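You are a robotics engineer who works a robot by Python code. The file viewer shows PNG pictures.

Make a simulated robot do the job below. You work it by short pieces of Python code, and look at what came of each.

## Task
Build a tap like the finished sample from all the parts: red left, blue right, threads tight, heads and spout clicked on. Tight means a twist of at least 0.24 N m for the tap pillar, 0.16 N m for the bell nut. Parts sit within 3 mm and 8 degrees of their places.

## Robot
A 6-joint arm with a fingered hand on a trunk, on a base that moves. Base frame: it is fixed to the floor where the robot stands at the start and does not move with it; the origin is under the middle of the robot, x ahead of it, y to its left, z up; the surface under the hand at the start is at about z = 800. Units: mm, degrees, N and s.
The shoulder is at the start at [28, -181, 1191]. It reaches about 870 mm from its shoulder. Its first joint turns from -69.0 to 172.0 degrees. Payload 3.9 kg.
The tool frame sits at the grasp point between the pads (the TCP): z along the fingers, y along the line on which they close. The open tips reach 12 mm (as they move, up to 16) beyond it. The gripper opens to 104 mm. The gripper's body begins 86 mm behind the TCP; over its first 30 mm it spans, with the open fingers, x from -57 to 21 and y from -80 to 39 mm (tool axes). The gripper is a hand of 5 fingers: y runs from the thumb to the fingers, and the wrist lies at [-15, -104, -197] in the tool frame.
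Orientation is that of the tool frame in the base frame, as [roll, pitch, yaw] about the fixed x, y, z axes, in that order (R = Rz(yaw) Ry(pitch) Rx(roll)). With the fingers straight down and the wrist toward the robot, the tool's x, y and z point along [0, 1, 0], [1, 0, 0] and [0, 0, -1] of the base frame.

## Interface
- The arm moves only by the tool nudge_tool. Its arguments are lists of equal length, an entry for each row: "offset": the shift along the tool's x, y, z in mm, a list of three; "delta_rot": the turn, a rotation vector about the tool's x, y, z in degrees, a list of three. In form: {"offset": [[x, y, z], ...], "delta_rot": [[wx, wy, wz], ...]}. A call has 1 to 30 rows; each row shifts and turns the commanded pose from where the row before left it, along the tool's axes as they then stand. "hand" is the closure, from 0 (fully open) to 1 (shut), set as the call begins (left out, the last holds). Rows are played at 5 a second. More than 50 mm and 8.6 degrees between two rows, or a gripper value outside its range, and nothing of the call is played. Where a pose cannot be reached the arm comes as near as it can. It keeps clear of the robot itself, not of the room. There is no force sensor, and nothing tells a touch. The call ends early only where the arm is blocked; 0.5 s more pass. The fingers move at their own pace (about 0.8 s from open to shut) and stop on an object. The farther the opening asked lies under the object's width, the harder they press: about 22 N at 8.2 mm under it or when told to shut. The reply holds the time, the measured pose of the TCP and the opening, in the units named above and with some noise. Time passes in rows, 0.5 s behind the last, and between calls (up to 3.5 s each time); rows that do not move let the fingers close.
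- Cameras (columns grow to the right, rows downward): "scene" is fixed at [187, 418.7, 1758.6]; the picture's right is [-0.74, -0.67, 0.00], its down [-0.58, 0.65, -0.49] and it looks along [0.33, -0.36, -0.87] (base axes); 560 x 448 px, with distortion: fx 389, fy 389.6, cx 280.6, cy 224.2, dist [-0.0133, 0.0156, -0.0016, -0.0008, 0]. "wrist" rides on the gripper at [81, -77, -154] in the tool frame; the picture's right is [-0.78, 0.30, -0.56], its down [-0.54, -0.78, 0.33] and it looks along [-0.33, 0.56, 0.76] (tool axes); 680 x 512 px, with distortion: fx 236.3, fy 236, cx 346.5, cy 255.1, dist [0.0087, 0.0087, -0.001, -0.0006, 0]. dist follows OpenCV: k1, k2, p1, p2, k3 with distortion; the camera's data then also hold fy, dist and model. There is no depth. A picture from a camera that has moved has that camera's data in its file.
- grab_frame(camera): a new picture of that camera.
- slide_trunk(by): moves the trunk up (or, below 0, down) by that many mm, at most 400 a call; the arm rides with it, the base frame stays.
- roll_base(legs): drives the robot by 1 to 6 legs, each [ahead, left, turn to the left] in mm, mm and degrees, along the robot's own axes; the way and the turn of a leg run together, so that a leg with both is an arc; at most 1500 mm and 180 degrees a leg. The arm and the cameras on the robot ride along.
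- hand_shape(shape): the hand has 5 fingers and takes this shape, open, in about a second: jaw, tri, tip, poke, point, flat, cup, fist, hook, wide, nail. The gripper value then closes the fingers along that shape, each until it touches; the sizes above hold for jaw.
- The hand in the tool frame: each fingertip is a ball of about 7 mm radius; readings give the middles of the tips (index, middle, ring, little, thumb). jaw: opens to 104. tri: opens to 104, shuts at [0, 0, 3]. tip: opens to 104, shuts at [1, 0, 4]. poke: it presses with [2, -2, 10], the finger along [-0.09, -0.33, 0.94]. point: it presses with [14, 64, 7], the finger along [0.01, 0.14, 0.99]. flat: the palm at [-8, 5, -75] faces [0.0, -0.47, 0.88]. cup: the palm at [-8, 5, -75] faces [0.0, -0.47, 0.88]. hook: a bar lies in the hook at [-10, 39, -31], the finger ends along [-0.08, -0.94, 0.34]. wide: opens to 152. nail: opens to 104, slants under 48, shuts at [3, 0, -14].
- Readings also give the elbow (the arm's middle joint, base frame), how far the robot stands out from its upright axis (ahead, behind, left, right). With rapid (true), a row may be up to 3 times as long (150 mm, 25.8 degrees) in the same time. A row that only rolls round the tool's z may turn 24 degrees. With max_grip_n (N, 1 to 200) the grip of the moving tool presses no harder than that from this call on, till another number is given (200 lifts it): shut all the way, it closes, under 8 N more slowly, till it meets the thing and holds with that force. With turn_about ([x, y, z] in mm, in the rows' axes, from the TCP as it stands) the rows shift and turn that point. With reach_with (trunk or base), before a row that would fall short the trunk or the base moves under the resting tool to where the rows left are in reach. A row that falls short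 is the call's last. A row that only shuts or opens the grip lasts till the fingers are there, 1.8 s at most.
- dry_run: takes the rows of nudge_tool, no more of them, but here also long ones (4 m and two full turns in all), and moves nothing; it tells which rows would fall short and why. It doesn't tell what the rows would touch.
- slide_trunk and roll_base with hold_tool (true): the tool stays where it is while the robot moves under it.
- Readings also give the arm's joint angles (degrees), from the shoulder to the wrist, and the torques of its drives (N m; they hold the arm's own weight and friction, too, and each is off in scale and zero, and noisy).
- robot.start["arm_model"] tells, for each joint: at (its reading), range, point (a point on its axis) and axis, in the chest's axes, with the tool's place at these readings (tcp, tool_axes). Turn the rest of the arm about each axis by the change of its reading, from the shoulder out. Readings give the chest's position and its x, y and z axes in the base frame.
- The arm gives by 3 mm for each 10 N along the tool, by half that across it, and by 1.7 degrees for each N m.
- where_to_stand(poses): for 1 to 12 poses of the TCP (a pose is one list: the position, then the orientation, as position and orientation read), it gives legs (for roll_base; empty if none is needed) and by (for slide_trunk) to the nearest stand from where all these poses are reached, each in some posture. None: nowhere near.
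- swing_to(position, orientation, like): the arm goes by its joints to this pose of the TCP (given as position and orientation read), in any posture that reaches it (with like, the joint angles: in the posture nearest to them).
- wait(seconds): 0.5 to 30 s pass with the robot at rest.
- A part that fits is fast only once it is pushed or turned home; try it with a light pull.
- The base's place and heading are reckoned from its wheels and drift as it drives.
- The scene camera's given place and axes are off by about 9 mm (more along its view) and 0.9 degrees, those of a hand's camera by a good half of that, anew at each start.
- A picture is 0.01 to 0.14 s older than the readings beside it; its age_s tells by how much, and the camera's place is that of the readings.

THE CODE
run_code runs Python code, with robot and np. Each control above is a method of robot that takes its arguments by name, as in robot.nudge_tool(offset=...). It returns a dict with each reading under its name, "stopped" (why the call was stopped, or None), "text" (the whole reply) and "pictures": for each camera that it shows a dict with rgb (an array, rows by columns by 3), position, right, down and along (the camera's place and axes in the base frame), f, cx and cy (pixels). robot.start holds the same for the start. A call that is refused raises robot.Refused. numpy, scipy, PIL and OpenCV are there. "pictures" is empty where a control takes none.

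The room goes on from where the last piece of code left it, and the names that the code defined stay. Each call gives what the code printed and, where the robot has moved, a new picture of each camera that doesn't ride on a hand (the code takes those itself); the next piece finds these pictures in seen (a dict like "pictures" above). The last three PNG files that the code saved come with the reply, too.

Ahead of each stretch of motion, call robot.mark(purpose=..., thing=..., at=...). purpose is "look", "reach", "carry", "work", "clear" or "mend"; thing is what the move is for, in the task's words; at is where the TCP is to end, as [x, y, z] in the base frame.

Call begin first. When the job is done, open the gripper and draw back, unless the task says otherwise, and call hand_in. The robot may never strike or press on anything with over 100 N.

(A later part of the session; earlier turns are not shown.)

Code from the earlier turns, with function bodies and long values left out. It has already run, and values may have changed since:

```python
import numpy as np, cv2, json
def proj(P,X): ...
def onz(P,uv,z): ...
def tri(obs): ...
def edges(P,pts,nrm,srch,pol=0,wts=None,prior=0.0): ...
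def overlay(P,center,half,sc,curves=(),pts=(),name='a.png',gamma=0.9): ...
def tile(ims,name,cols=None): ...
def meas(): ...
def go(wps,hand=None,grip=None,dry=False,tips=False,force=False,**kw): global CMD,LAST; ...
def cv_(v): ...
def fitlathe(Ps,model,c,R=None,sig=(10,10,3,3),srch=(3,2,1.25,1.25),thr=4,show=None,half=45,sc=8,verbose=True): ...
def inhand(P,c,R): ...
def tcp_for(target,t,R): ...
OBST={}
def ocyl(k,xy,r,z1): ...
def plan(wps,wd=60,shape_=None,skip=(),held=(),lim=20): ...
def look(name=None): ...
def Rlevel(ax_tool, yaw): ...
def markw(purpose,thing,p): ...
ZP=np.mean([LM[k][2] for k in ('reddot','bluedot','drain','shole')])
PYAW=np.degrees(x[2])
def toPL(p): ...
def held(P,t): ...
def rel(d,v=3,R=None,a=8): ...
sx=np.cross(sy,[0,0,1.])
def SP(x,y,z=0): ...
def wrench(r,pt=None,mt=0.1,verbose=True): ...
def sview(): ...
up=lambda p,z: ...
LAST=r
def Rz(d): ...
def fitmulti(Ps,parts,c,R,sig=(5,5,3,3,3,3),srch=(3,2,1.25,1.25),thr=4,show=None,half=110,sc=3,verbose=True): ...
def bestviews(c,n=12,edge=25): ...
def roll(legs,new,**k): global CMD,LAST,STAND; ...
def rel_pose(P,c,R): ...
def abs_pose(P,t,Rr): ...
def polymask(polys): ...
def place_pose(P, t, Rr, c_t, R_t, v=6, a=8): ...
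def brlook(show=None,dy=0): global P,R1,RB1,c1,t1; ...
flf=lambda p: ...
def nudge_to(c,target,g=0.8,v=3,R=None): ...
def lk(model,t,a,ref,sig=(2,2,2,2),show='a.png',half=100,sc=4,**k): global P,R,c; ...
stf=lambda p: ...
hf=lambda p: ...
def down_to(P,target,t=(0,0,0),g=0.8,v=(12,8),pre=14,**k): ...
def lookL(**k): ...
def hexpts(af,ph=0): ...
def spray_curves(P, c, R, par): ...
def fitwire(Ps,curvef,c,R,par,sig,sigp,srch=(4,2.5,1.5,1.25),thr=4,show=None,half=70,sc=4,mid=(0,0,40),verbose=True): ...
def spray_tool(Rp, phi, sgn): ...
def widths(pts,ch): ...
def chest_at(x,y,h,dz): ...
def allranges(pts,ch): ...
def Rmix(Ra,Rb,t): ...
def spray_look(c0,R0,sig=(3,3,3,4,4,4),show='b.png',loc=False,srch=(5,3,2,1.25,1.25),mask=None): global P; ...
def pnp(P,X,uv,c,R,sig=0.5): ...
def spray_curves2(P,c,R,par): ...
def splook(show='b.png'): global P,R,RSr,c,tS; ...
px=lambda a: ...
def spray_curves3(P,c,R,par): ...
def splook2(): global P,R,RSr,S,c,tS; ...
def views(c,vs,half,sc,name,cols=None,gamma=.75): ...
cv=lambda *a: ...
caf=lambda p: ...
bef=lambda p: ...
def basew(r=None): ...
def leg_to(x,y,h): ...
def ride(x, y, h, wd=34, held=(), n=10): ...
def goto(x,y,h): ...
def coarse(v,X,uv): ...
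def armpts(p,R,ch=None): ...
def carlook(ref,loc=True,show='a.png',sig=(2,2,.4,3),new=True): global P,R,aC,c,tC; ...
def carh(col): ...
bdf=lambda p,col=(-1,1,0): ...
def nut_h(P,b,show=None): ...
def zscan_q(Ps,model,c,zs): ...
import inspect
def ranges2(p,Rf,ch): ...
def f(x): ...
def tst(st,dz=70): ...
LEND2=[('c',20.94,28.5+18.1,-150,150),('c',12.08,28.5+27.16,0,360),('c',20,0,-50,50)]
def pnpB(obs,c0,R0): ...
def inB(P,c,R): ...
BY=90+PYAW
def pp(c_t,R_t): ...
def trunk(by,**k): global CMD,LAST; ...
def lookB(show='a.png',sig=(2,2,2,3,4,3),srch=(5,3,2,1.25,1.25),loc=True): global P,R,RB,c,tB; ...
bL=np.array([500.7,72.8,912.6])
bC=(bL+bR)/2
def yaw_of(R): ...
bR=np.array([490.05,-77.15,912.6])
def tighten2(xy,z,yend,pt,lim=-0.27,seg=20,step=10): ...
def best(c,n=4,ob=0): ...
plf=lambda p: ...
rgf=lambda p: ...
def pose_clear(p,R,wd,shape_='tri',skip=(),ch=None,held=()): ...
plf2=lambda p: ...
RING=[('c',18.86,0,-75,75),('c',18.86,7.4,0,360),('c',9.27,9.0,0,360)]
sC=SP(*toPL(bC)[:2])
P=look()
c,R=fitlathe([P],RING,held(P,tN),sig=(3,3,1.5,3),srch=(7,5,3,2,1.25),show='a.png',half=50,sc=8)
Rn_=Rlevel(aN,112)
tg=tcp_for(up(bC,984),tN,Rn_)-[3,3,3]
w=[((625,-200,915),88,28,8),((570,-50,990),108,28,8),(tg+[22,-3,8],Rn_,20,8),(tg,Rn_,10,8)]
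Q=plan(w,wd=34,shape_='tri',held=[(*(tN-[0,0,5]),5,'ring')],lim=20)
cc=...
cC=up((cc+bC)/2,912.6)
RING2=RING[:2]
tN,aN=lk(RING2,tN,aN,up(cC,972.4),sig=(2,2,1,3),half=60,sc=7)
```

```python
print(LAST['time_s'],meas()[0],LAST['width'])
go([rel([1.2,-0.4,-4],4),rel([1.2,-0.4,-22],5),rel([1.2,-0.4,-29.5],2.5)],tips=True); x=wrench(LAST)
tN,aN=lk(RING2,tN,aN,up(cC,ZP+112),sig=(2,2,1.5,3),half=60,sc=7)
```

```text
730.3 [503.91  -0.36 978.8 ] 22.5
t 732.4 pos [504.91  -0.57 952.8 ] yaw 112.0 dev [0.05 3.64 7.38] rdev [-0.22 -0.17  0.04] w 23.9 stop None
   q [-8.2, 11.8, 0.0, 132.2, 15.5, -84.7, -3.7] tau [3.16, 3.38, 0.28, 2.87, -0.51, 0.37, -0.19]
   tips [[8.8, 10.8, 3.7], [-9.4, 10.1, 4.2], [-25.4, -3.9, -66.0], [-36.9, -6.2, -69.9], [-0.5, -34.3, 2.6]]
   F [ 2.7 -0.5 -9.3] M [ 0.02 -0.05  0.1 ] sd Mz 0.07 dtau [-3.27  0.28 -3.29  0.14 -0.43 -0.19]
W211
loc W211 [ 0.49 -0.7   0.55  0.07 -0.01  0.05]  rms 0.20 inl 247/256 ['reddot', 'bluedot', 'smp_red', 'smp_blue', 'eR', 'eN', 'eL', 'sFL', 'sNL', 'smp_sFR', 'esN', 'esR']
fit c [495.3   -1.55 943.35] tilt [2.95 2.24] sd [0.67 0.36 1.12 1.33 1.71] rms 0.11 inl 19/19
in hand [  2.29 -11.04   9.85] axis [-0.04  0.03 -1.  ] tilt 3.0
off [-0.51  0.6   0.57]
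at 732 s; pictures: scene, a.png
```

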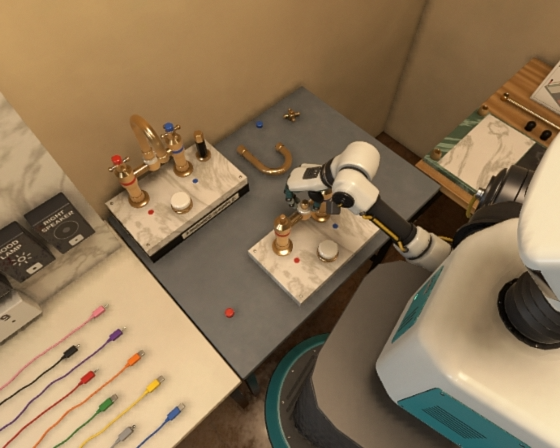

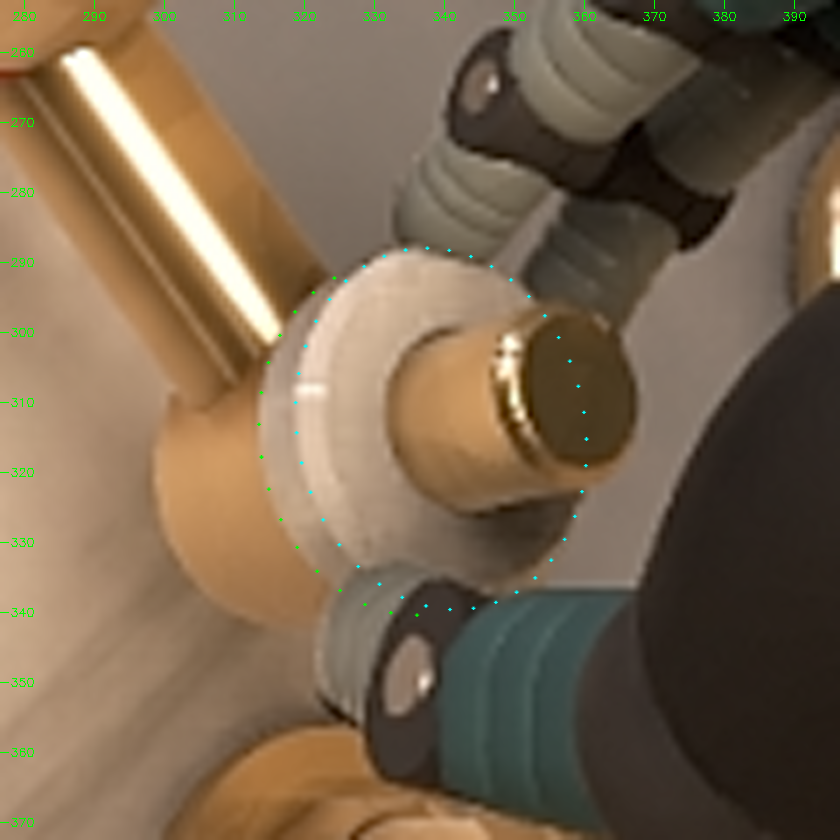

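```python
ocyl('ringC',cC,19,ZP+121.6)
sL=SP(*toPL(bL)[:2]); sR=SP(*toPL(bR)[:2]); ims=[]
for c_,half,ob in (((566,-294,818),50,0.3),((809,-308,818),40,0.2),(sR+[0,0,156],70,0.3),(sL+[0,0,156],60,0.3)):
    for v in best(c_,4,ob):
        im=overlay(cv_(v),np.array(c_,float),half,int(np.ceil(240/half)),name=None,gamma=.8); im=cv2.resize(im,(480,480)); cv2.putText(im,v,(380,470),0,.7,(255,255,0),2); ims.append(im)
tile(ims,'a.png',4)
```

```text
[(np.float64(1.07), 'W139', 240), (np.float64(1.01), 'W196', 222), (np.float64(0.85), 'W179', 219), (np.float64(0.73), 'W140', 277)]
[(np.float64(0.95), 'W207', 228), (np.float64(0.88), 'W178', 418), (np.float64(0.82), 'W197', 271), (np.float64(0.82), 'W161', 500)]
[(np.float64(1.73), 'W128', 302), (np.float64(1.43), 'W101', 484), (np.float64(1.28), 'W3', 319), (np.float64(1.27), 'W23', 470)]
[(np.float64(1.66), 'W101', 429), (np.float64(1.34), 'W65', 584), (np.float64(1.28), 'W108', 570), (np.float64(1.17), 'W26', 519)]
at 732 s; pictures: a.png
```

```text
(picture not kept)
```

```python
def headcurve(P,c,R,pp,parts='btpak'):
    rh,rt,h,rp,hp,za,ra,Rk,rk=pp; cam=R.T@(P['position']-c); az=np.arctan2(cam[1],cam[0]); X=[];T=[]
    def arc(r,z,a0,a1,n):
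        a=az+np.radians(np.linspace(a0,a1,n)); X.append(np.c_[r*np.cos(a),r*np.sin(a),z+0*a]); T.append(np.c_[-np.sin(a),np.cos(a),0*a])
    if 'b' in parts: arc(rh,0,-75,75,14)
    if 't' in parts: arc(rt,h,-180,170,30)
    if 'p' in parts: arc(rp,hp,-180,160,16)
    for k in range(4):
        d=np.array([np.cos(k*np.pi/2),np.sin(k*np.pi/2),0]); ck=d*Rk+[0,0,za]; v=cam-(d*20+[0,0,za]); v/=np.linalg.norm(v); n=np.cross(d,v); n/=np.linalg.norm(n)
        if 'a' in parts:
            for s in (1,-1):
                t=np.linspace(15.5,21,4)[:,None]; X.append(d*t+[0,0,za]+s*ra*n); T.append(np.tile(d,(4,1)))
        if 'k' in parts:
            v=cam-ck; v/=np.linalg.norm(v); e1=np.cross(d,v); e1/=np.linalg.norm(e1); e2=np.cross(v,e1); a=np.radians(np.linspace(-10,190,12))[:,None]
            X.append(ck+rk*(np.cos(a)*e1+np.sin(a)*e2)); T.append(-np.sin(a)*e1+np.cos(a)*e2)
    return np.concatenate(X),np.concatenate(T)
A,B=cv_('W179'),cv_('W139')
def knobs(obs):
    out=[]
    for o in obs: X,e=tri([(cv_(v),np.array(u,float)) for v,u in o]); out.append(X); print(X.round(1),e)
    return np.array(out)
K=knobs([[('W139',(222,80)),('W179',(318,167.5)),('W140',(233,130.5))],[('W139',(279.5,123.5)),('W179',(353.5,208)),('W140',(278.5,161.5))],[('W139',(240.5,119)),('W179',(323,202)),('W140',(247,160))],[('W139',(257,87)),('W179',(346.5,179)),('W140',(260.5,135))]])
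print((K[0]+K[1])/2,np.linalg.norm(K[0]-K[1])/2,np.degrees(np.arctan2(*(K[0]-K[1])[[1,0]])))
```

```text
[ 582.1 -277.1  820.8] [array([-0.1,  0.1]), array([0.1, 0.8]), array([-0.3, -0.8])]
[ 550.1 -311.2  815.3] [array([-0.4,  1. ]), array([0.8, 0.4]), array([-0.5, -0.9])]
[ 552.6 -278.3  816.1] [array([-0.3,  0.4]), array([ 0.5, -0.3]), array([-0.1,  0. ])]
[ 565.4 -293.4  834.1] [array([ 0.1, -0.2]), array([-0.1,  0.1]), array([0., 0.])]
[ 566.09 -294.19  818.05] 23.564429491573243 46.78654487512656
at 732 s; pictures: none, as the robot has not moved
```

```python
src=inspect.getsource(headcurve).replace('np.linspace(15.5,21,4)','np.linspace(14,18.5,3)'); exec(src)
vs=cv('W179','W178','W180','W139','W140','W196')
for Q in vs: Q['mask']=None
cH1,RH1,pH=fitwire(vs,headcurve,(566,-294,801),Rz(46.8),[12.5,11.5,26,4.8,33,17,3.6,24,6.2],(2,2,1,.1,.1,3),[1.5,1.5,2,1,2,2,1,2,1],srch=(2.5,1.5,1.25,1.25),show='a.png',half=45,sc=6,mid=(0,0,17))
print(yaw_of(RH1))
```

```text
Traceback (most recent call last):
  File "code312", line 4, in <module>
    cH1,RH1,pH=fitwire(vs,headcurve,(566,-294,801),Rz(46.8),[12.5,11.5,26,4.8,33,17,3.6,24,6.2],(2,2,1,.1,.1,3),[1.5,1.5,2,1,2,2,1,2,1],srch=(2.5,1.5,1.25,1.25),show='a.png',half=45,sc=6,mid=(0,0,17))
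               ~~~~~~~^^^^^^^^^^^^^^^^^^^^^^^^^^^^^^^^^^^^^^^^^^^^^^^^^^^^^^^^^^^^^^^^^^^^^^^^^^^^^^^^^^^^^^^^^^^^^^^^^^^^^^^^^^^^^^^^^^^^^^^^^^^^^^^^^^^^^^^^^^^^^^^^^^^^^^^^^^^^^^^^^^^^^^^^^^^^^^^^^^
  File "code167", line 24, in fitwire
    Xw=c+X@R.T; uv=proj(P,Xw); tg=proj(P,Xw+0.1*T@R.T)-uv; nr=np.c_[tg[:,1],-tg[:,0]];nr/=np.linalg.norm(nr,axis=1)[:,None]
                                         ~~^~~~~~~~~~
ValueError: operands could not be broadcast together with shapes (132,3) (140,3)
at 732 s; pictures: none, as the robot has not moved
```

```python
def headcurve(P,c,R,pp,parts='btpak'):
    rh,rt,h,rp,hp,za,ra,Rk,rk=pp; cam=R.T@(P['position']-c); az=np.arctan2(cam[1],cam[0]); X=[];T=[]
    def arc(r,z,a0,a1,n):
        a=az+np.radians(np.linspace(a0,a1,n)); X.append(np.c_[r*np.cos(a),r*np.sin(a),z+0*a]); T.append(np.c_[-np.sin(a),np.cos(a),0*a])
    if 'b' in parts: arc(rh,0,-75,75,14)
    if 't' in parts: arc(rt,h,-180,170,30)
    if 'p' in parts: arc(rp,hp,-180,160,16)
    for k in range(4):
        d=np.array([np.cos(k*np.pi/2),np.sin(k*np.pi/2),0]); ck=d*Rk+[0,0,za]; v=cam-(d*20+[0,0,za]); v/=np.linalg.norm(v); n=np.cross(d,v); n/=np.linalg.norm(n)
        if 'a' in parts:
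            for s in (1,-1):
                t=np.linspace(14,18.5,3)[:,None]; X.append(d*t+[0,0,za]+s*ra*n); T.append(np.tile(d,(3,1)))
        if 'k' in parts:
            v=cam-ck; v/=np.linalg.norm(v); e1=np.cross(d,v); e1/=np.linalg.norm(e1); e2=np.cross(v,e1); a=np.radians(np.linspace(-10,190,12))[:,None]
            X.append(ck+rk*(np.cos(a)*e1+np.sin(a)*e2)); T.append(-np.sin(a)*e1+np.cos(a)*e2)
    return np.concatenate(X),np.concatenate(T)
cH1,RH1,pH=fitwire(vs,headcurve,(566,-294,801),Rz(46.8),[12.5,11.5,26,4.8,33,17,3.6,24,6.2],(2,2,1,.1,.1,3),[1.5,1.5,2,1,2,2,1,2,1],srch=(2.5,1.5,1.25,1.25),show='a.png',half=45,sc=6,mid=(0,0,17))
print(yaw_of(RH1))
```

```text
wire c [ 566.49 -294.7   801.35] z [-0. -0.  1.] x [0.71 0.7  0.  ] drot [ 0.01 -0.03 -2.27] par [11.78 11.78 25.15  4.33 32.96 15.01  3.24 23.2   5.66] 
   sd [0.09 0.1  0.34 0.09 0.09 0.19 0.18 0.07 0.34 0.09 0.35 0.34 0.07 0.15 0.1 ] rms 0.34 inl 236/297
44.53372923373498
at 732 s; pictures: a.png
```

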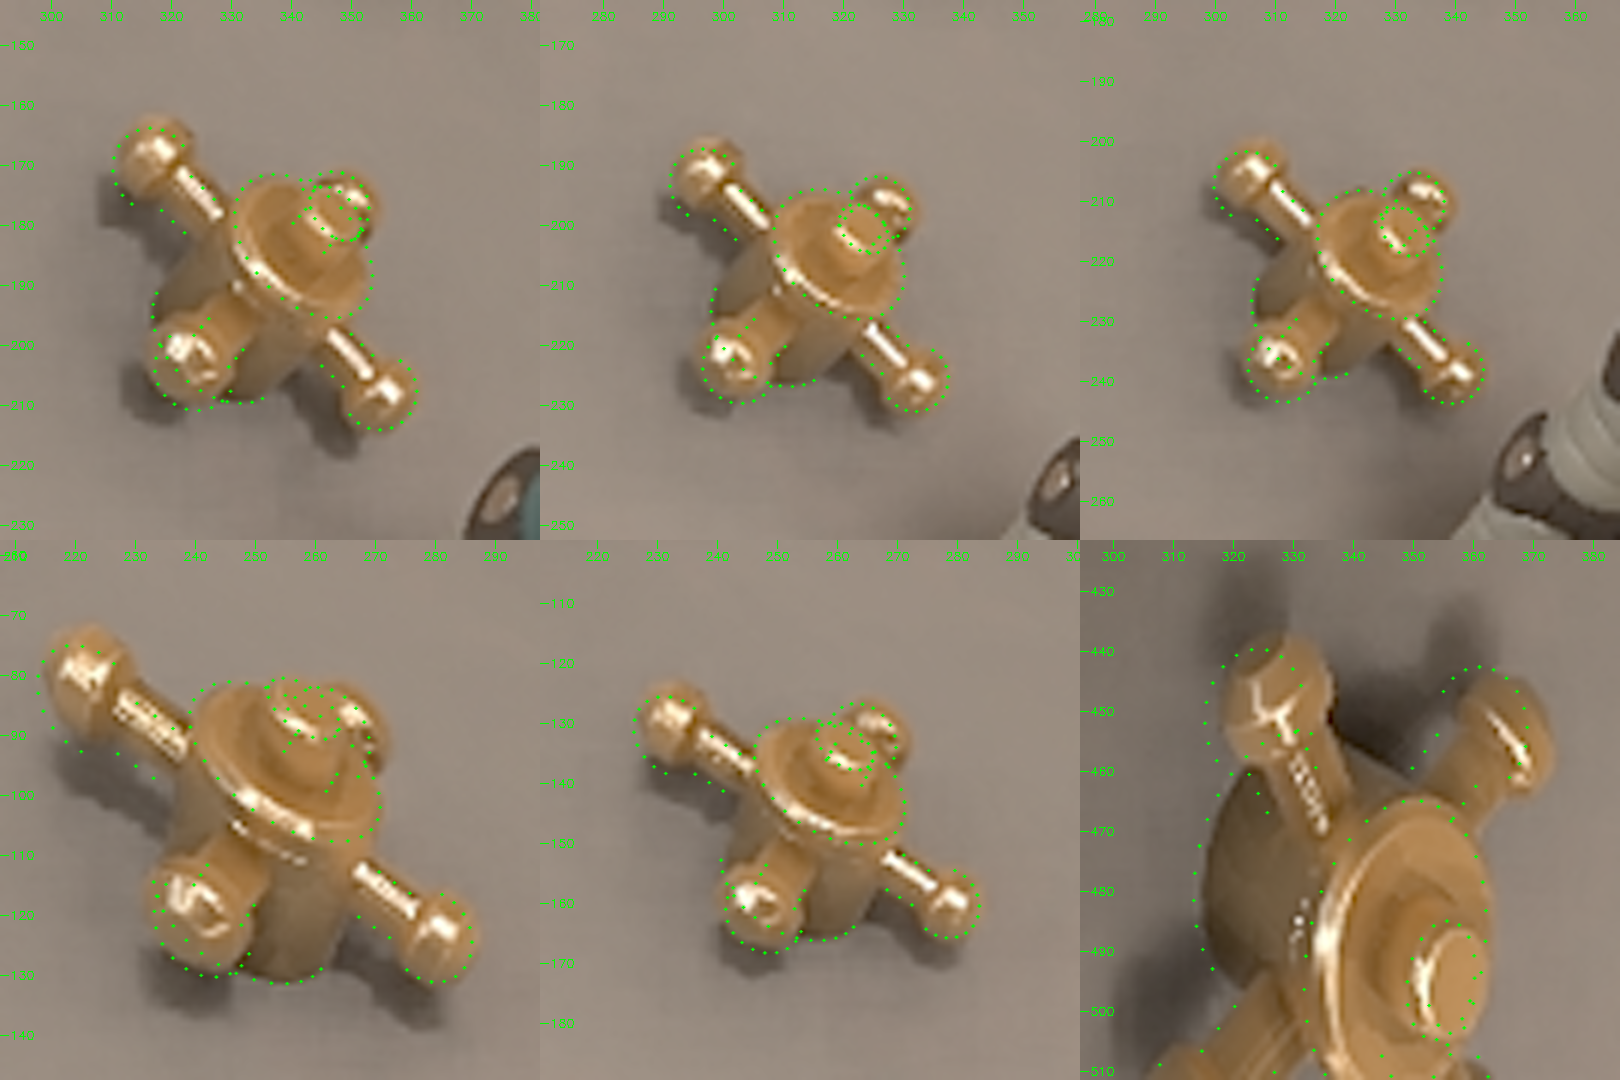

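```python
vs=cv('W179','W178','W180','W176','W174')
for Q in vs: Q['mask']=None
cH1,RH1,pH=fitwire(vs,headcurve,(566.5,-294.7,801.3),Rz(44.5),[11.8,11.6,25.3,4.4,33,16.5,3.3,23.2,5.7],(2,2,.3,.1,.1,3),[1,1,1,1,1,.7,.5,1,.5],srch=(1.5,1.25,1.25),show='a.png',half=40,sc=6,mid=(0,0,17))
print('head1 yaw',yaw_of(RH1))
vs=cv('W207','W208','W205','W204','W173','W171')
for Q in vs: Q['mask']=None
def yawscan(vs,c0,sig=(3,3,.5,.1,.1,4),ys=range(0,90,12),srch=(4,2.5,1.5,1.25)):
    best_=None
    for y in ys:
        c,R,_=fitwire(vs,lambda P,c,R,pp:headcurve(P,c,R,pH),c0,Rz(y),[],sig,[],srch=srch,verbose=False); s=0
        for Q in vs:
            X,T=headcurve(Q,c,R,pH); Xw=c+X@R.T; uv=proj(Q,Xw); tg=proj(Q,Xw+.1*T@R.T)-uv; nr=np.c_[tg[:,1],-tg[:,0]];nr/=np.linalg.norm(nr,axis=1)[:,None]
            e,st=edges(Q,np.clip(uv,-20,700),nr,1.25,prior=.5); s+=((st>5)&(np.abs(((uv-e)*nr).sum(1))<.7)).sum()
        if best_ is None or s>best_[0]: best_=(s,c,R)
    return best_[1],best_[2]
hc=lambda P,c,R,pp:headcurve(P,c,R,pH)
c,R=yawscan(vs,(809.5,-308,801.3))
cH2,RH2,_=fitwire(vs,hc,c,R,[],(2,2,.5,.1,.1,3),[],srch=(2,1.5,1.25),show='b.png',half=40,sc=6,mid=(0,0,17)); print('head2 yaw',yaw_of(RH2))
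for nm,s0,vn,fn in (('R',sR,('W159','W133','W128','W170','W3','W158'),'c.png'),):
    vs=cv(*vn)
    for Q in vs: Q['mask']=None
    hs_=lambda P,c,R,pp:headcurve(P,c,R,pH,'bak')
    c,R,_=fitwire(vs,hs_,s0+[0,0,139.5],Rz(PYAW),[],(2,2,2,.1,.1,5),[],srch=(4,2.5,1.5,1.25),show=fn,half=60,sc=4,mid=(0,0,17)); print(nm,c-s0,'yaw',yaw_of(R),'sample yaw',np.degrees(np.arctan2(sx[1],sx[0])))
```

```text
wire c [ 566.39 -294.49  801.31] z [-0. -0.  1.] x [0.71 0.7  0.  ] drot [ 0.01 -0.02  0.11] par [11.59 11.61 25.63  4.3  33.2  16.12  2.94 23.84  5.06] 
   sd [0.23 0.26 0.27 0.1  0.1  0.24 0.19 0.11 0.34 0.11 0.33 0.34 0.11 0.18 0.12] rms 0.32 inl 167/207
head1 yaw 44.61188036098145
wire c [ 809.91 -309.18  801.8 ] z [-0.  0.  1.] x [ 0.67  0.74 -0.  ] drot [-0.01 -0.01  0.03] par [] 
   sd [0.19 0.12 0.2  0.1  0.1  0.24] rms 0.38 inl 157/208
head2 yaw 47.91056884725453
wire c [ 861.43   98.3  1009.96] z [-0.  0.  1.] x [ 1.   -0.06  0.  ] drot [-0.01 -0.01  0.27] par [] 
   sd [0.14 0.07 0.08 0.09 0.09 0.16] rms 0.35 inl 172/206
R [ -0.77  -0.36 138.69] yaw -3.514308170293456 sample yaw -3.8899027663146075
at 732 s; pictures: a.png, b.png, c.png
```

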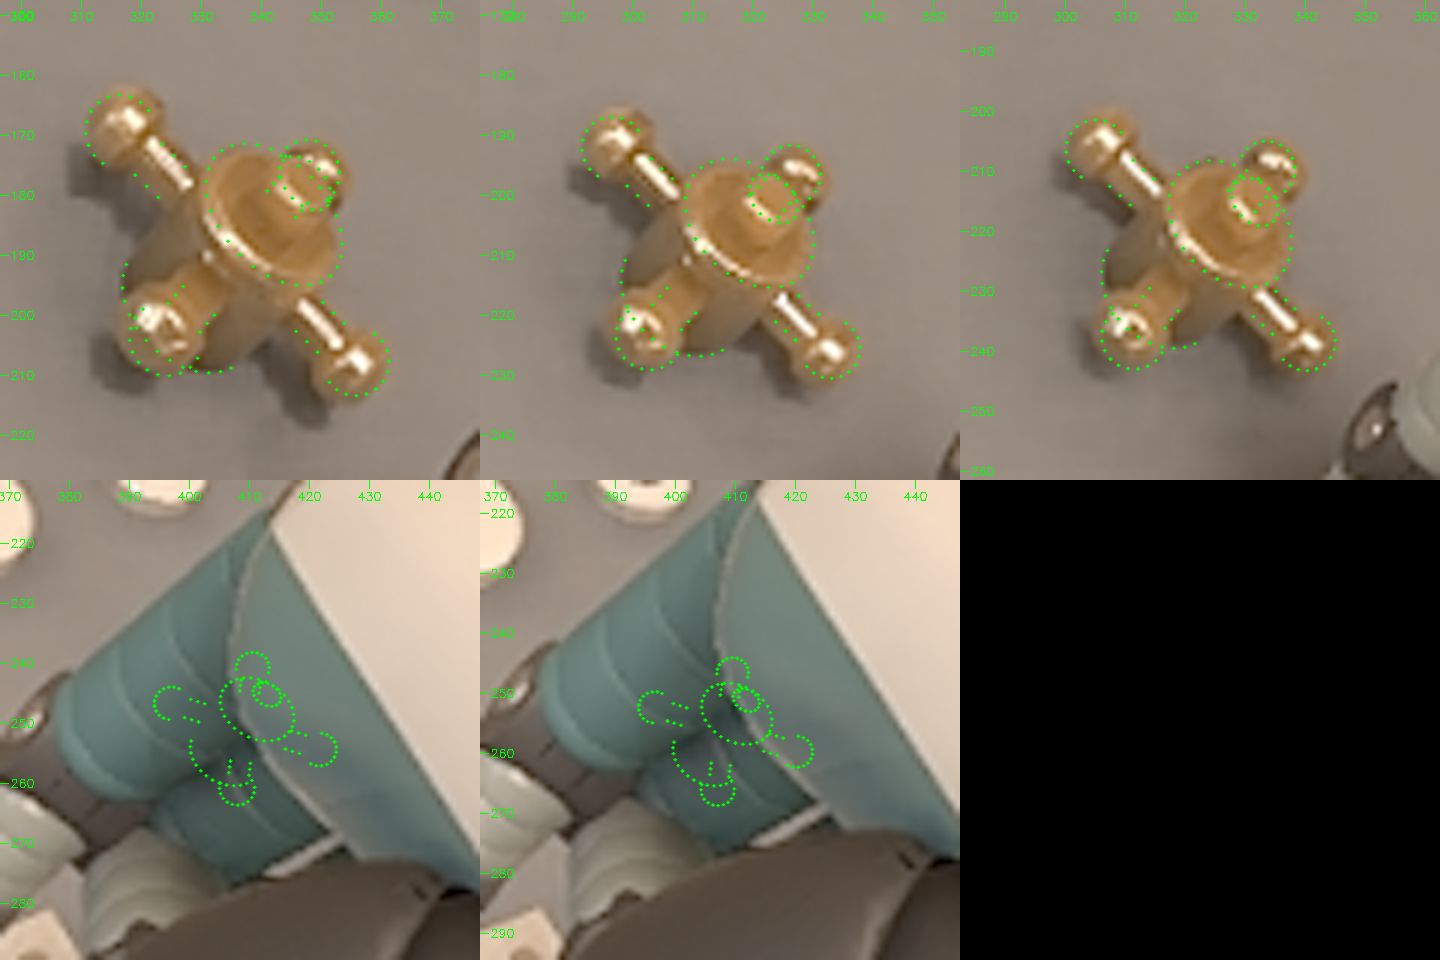

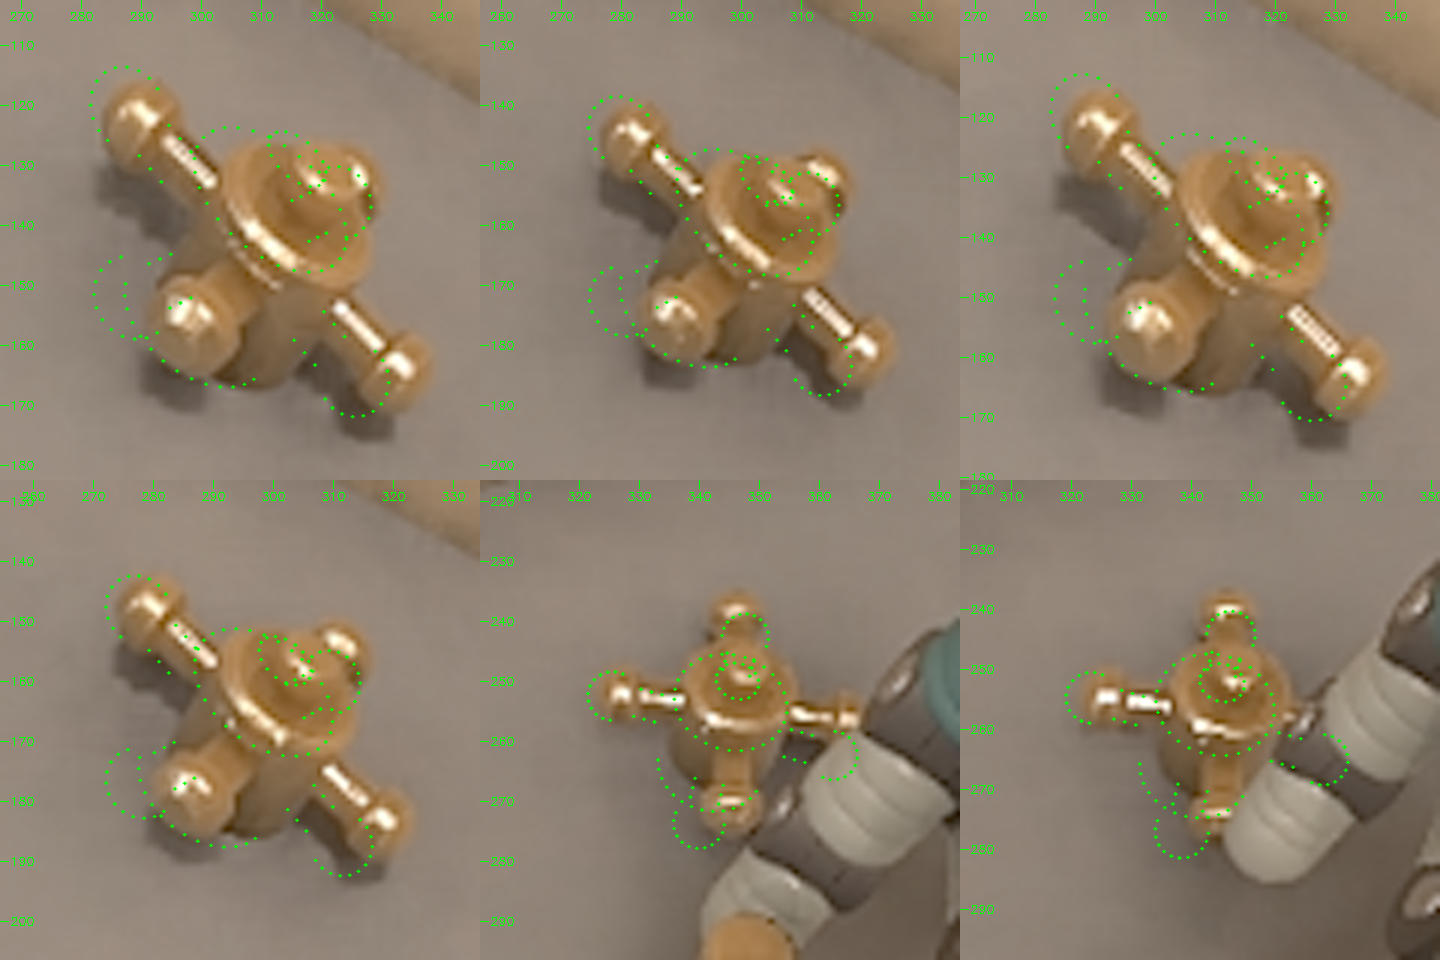

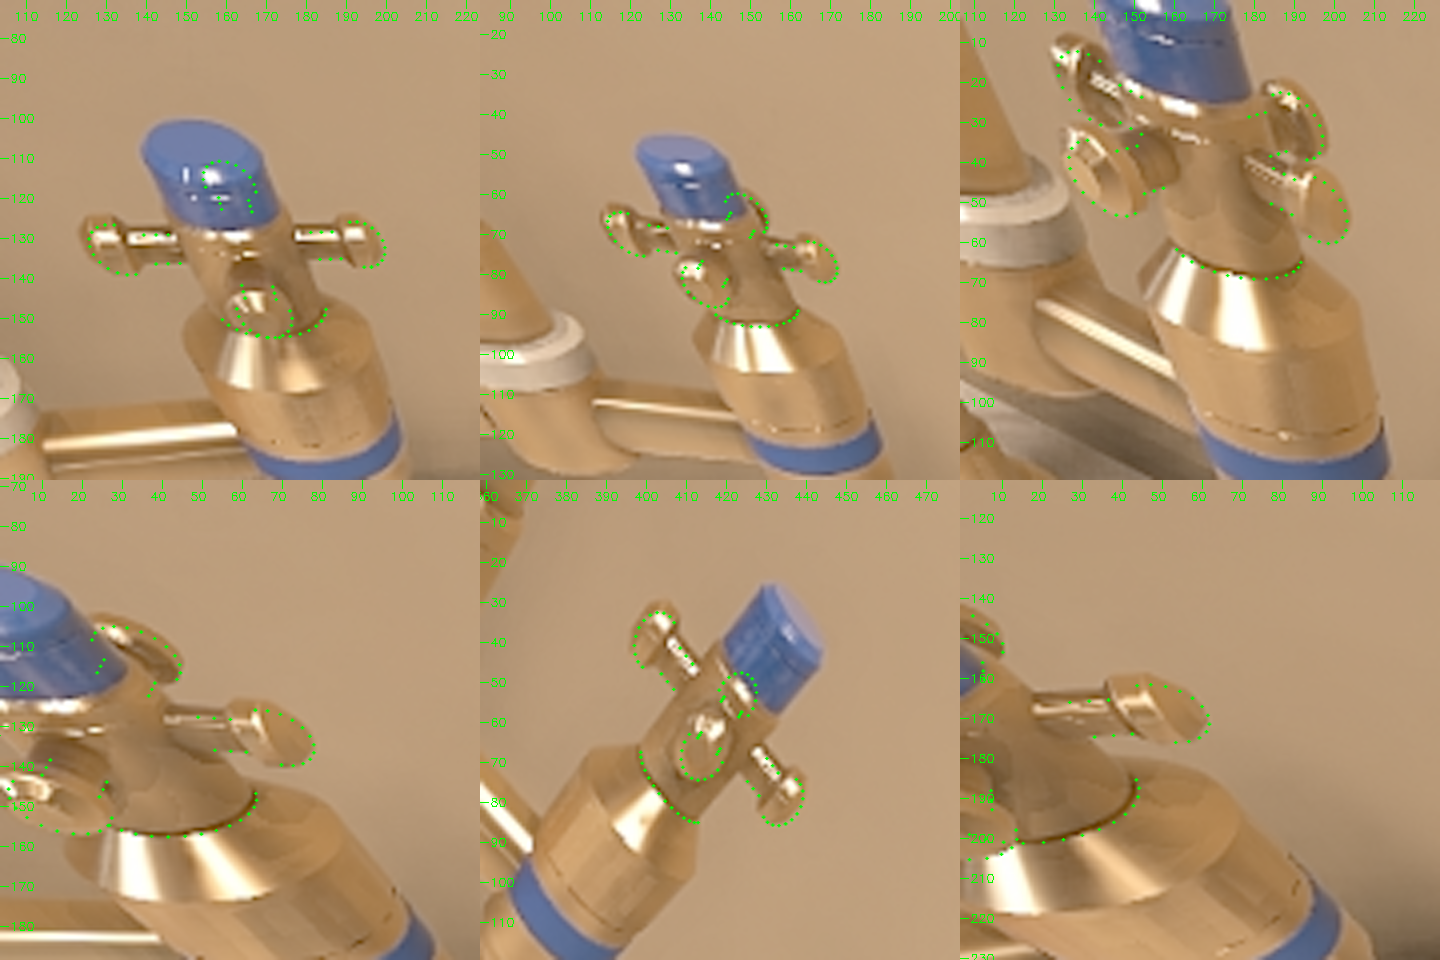

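```python
vsn=best((765,-140,813),8,0)
ims=[cv2.resize(overlay(cv_(v),np.array((765,-140,813.)),110,3,name=None,gamma=.8),(600,600)) for v in ('W170','W158','W128','W133','W171','W196')]
tile(ims,'a.png',3)
ims=[cv2.resize(overlay(cv_(v),sC+[-45,0,200],h_,3,name=None,gamma=.8),(600,600)) for v,h_ in (('W3',140),('W101',140),('W23',120),('W65',110))]+[cv2.resize(overlay(sview(),sC+[-45,0,200],50,8,name=None,gamma=.8),(600,600))]
tile(ims,'b.png',3); print(LAST['stands out'])
```

```text
[(np.float64(1.05), 'W197', 207), (np.float64(1.0), 'W12', 328), (np.float64(1.0), 'W39', 412), (np.float64(0.94), 'W44', 245), (np.float64(0.87), 'W161', 345), (np.float64(0.86), 'W22', 260), (np.float64(0.82), 'W113', 370), (np.float64(0.79), 'W55', 419)]
[426.0, 284.0, 284.0, 317.0]
at 732 s; pictures: a.png, b.png
```

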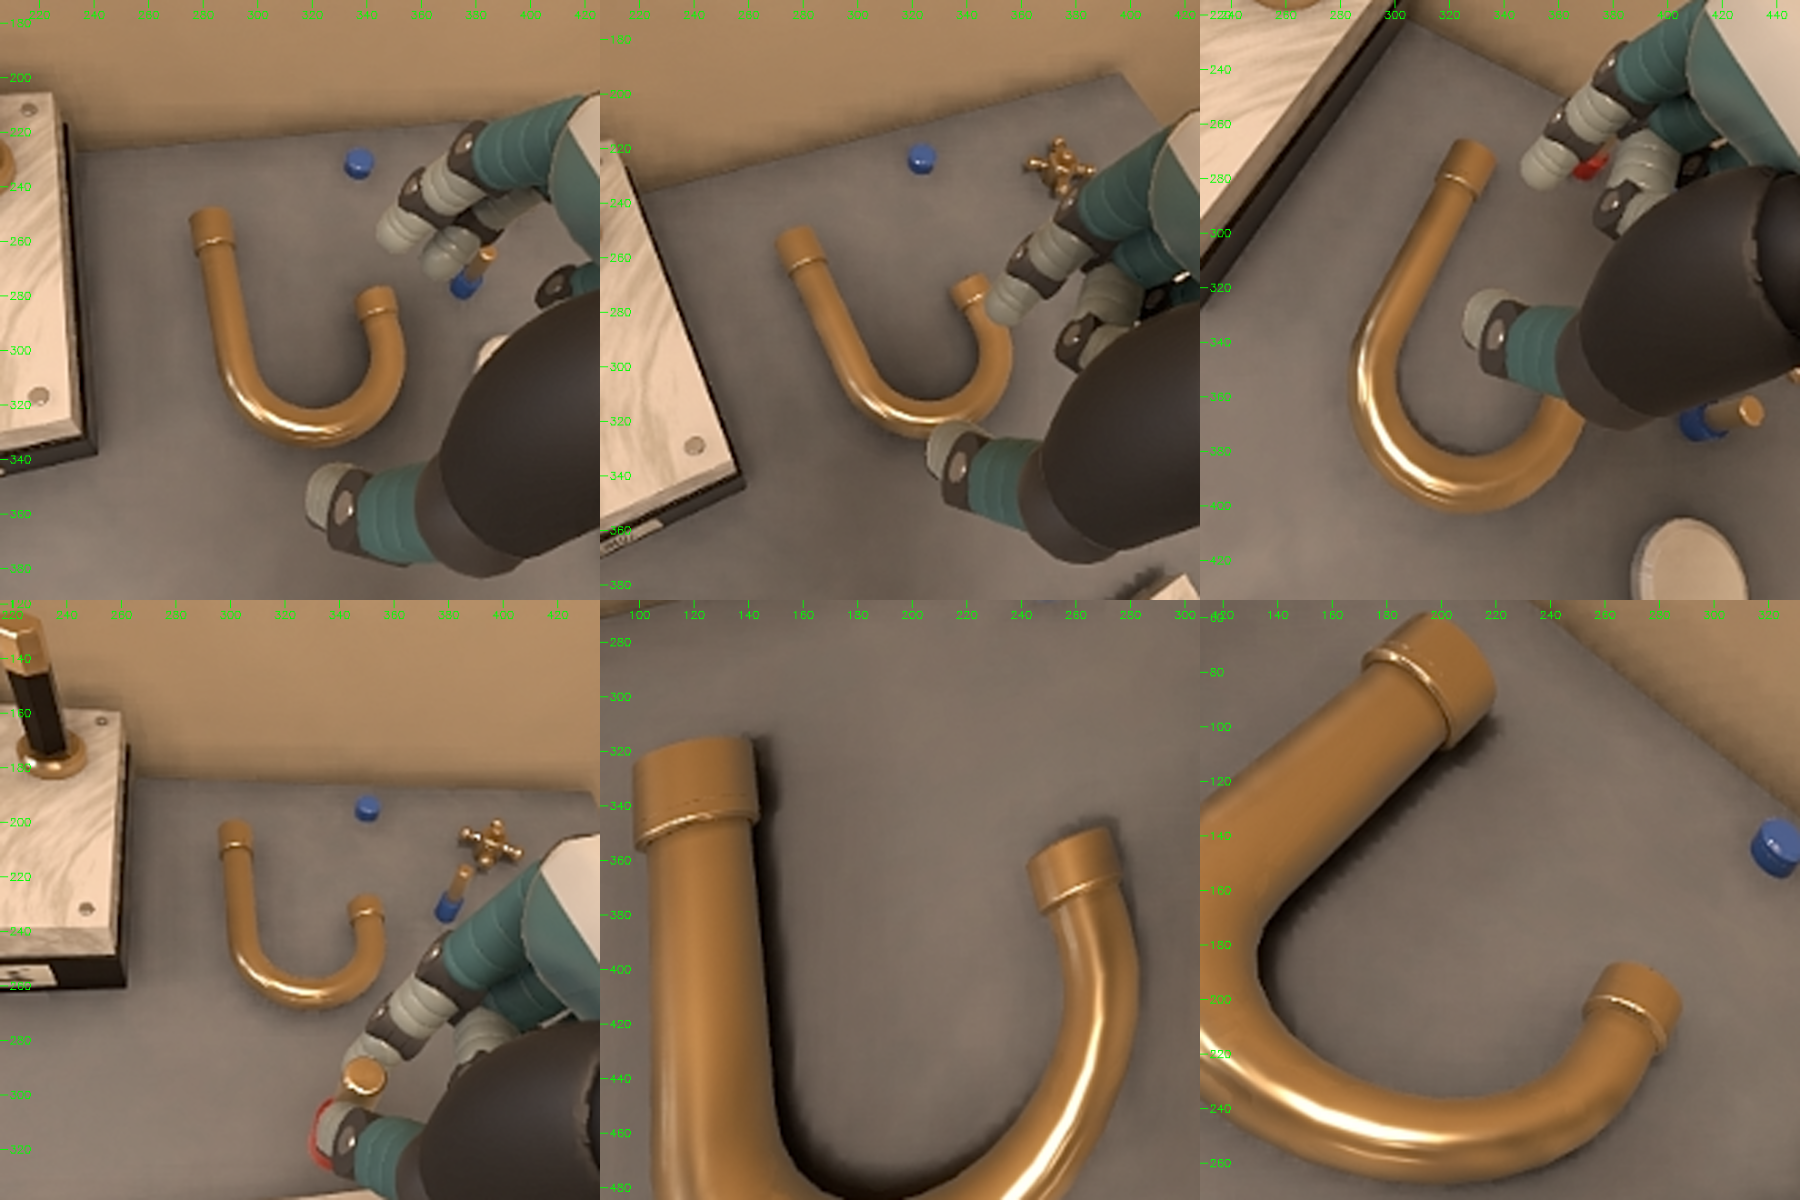

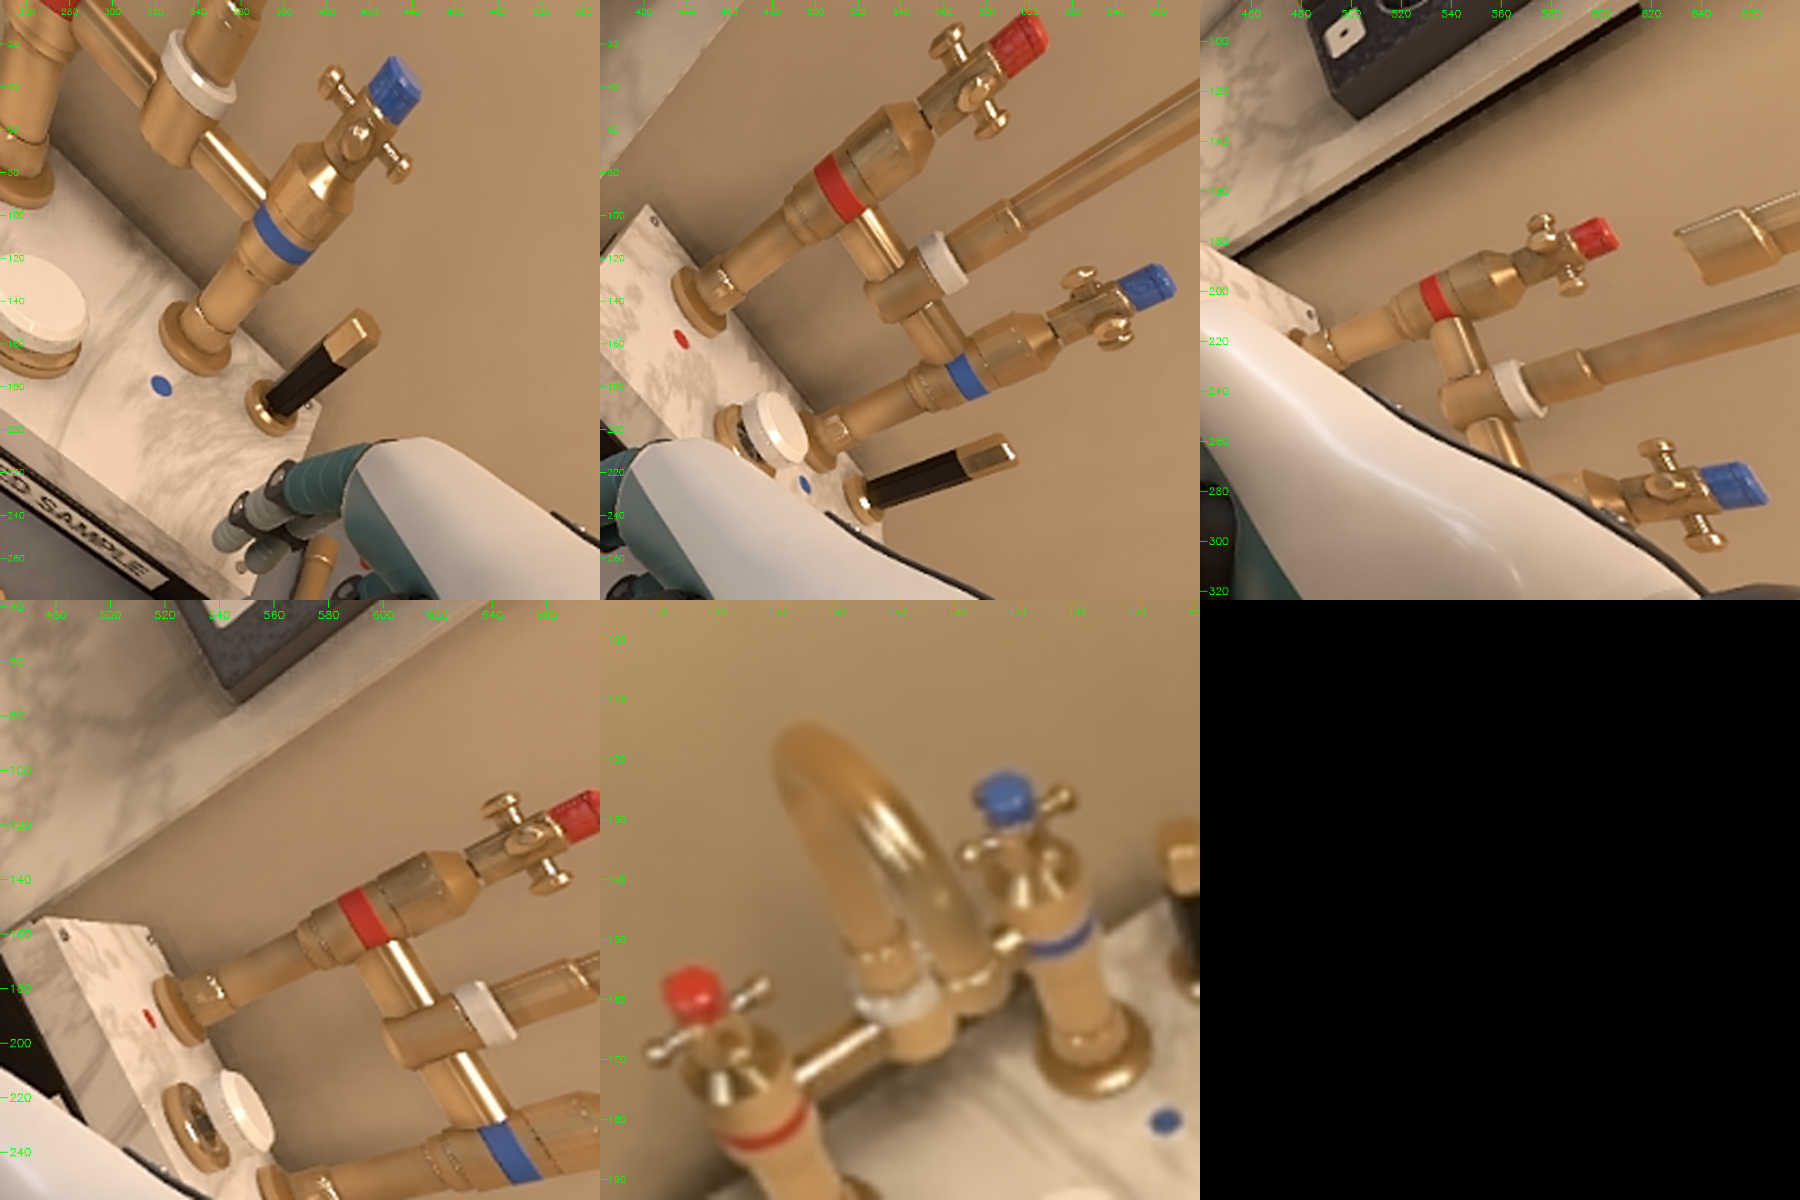

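```python
def spcurve(P,c,R,pp,parts='stao',z0=30,z1=None):
    r,rs,ls,Ls,Ra,A,ro,lo=pp; cam=R.T@(P['position']-c); X=[];T=[]
    def sil(p,t,rad):
        v=cam-p; v=v-(v*t).sum(1)[:,None]*t; D=np.linalg.norm(v,axis=1)[:,None]; v=v/D; n=np.cross(t,v); k=np.clip(rad/D,0,.95)
        for s in (1,-1): X.append(p+rad*(k*v+s*np.sqrt(1-k*k)*n)); T.append(t)
    def ring(p,t,rad,a0,a1,n):
        v=cam-p; v-=(v@t)*t; v/=np.linalg.norm(v); u=np.cross(t,v); a=np.radians(np.linspace(a0,a1,n))[:,None]; X.append(p+rad*(np.cos(a)*v+np.sin(a)*u)); T.append(-np.sin(a)*v+np.cos(a)*u)
    ez=np.array([0,0,1.]); line=lambda z:(np.c_[0*z,0*z,z],np.tile(ez,(len(z),1)))
    arc=lambda a:(np.c_[Ra-Ra*np.cos(a),0*a,Ls+Ra*np.sin(a)],np.c_[np.sin(a),0*a,np.cos(a)])
    if 's' in parts: sil(*line(np.linspace(2,20,7)),rs); ring(np.zeros(3),ez,rs,-70,70,12); ring(ez*ls,ez,rs,-60,60,8)
    if 't' in parts: sil(*line(np.linspace(z0,z1 or Ls,18)),r)
    if 'a' in parts: sil(*arc(np.radians(np.linspace(4,182,36))),r)
    if 'o' in parts:
        p,t=arc(np.radians([A])); s=np.linspace(2,12,5)[:,None]; sil(p+s*t,np.tile(t,(5,1)),ro); ring(p[0]+lo*t[0],t[0],ro,-70,70,10); ring(p[0],t[0],ro,-60,60,8)
    return np.concatenate(X),np.concatenate(T)
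Q=cv_('W170'); pts_=onz(Q,np.array([(283,250),(284,262),(290,298),(320,328.5),(347,300),(344.5,286),(343.5,279)]),814); print(pts_.round(1))
```

```text
[[ 841.8  -98.1  814. ]
 [ 816.6  -94.4  814. ]
 [ 747.6  -89.2  814. ]
 [ 685.4 -122.6  814. ]
 [ 718.8 -181.8  814. ]
 [ 745.  -186.5  814. ]
 [ 758.6 -189.4  814. ]]
at 732 s; pictures: none, as the robot has not moved
```

```python
zs=np.array([747.6-841.8,-89.2+98.1,0]); zs/=np.linalg.norm(zs); xs=np.cross([0,0,1.],zs); print(zs,xs)
Rs0=np.c_[xs,np.cross(zs,xs),zs]
vs=cv('W170','W158','W133','W159','W128')
cSP,RSP,pS=fitwire(vs,spcurve,(843,-98,814),Rs0,[11.5,13.5,25,112,48,192,13,15],(4,4,2,2,2,3),[1,1,3,6,4,8,1,3],srch=(5,4,2.5,1.5,1.25),show='a.png',half=85,sc=3,mid=(45,0,85))
vs=cv('W170','W158','W133','W128','W171','W196','W44','W12','W22')
cSP,RSP,pS=fitwire(vs,spcurve,cSP,RSP,pS,(2,2,2,1,1,1),[1,1,2,3,2,4,1,2],srch=(3,2.5,1.5,1.25),show='a.png',half=100,sc=3,mid=(45,0,85)); print(RSP.round(3))
```

```text
[-1.    0.09  0.  ] [-0.09 -1.    0.  ]
wire c [838.25 -96.08 814.56] z [-1.    0.06 -0.01] x [-0.06 -1.    0.01] drot [-0.67 -0.58  1.82] par [ 10.84  13.39  25.83 104.85  47.51 187.04  12.61   8.02] 
   sd [0.32 0.13 0.52 0.49 0.34 0.1  0.05 0.12 0.33 0.41 0.14 0.65 0.38 0.5 ] rms 0.15 inl 452/475
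wire c [837.58 -96.15 815.68] z [-1.    0.06 -0.03] x [-0.06 -1.    0.01] drot [-0.21 -0.8   0.01] par [ 10.89  13.44  25.45 103.92  47.56 188.18  11.8    7.37] 
   sd [0.15 0.05 0.1  0.12 0.07 0.04 0.02 0.05 0.17 0.18 0.05 0.28 0.13 0.23] rms 0.17 inl 665/714
[[-0.06 -0.02 -1.  ]
 [-1.    0.01  0.06]
 [ 0.01  1.   -0.03]]
at 732 s; pictures: a.png
```

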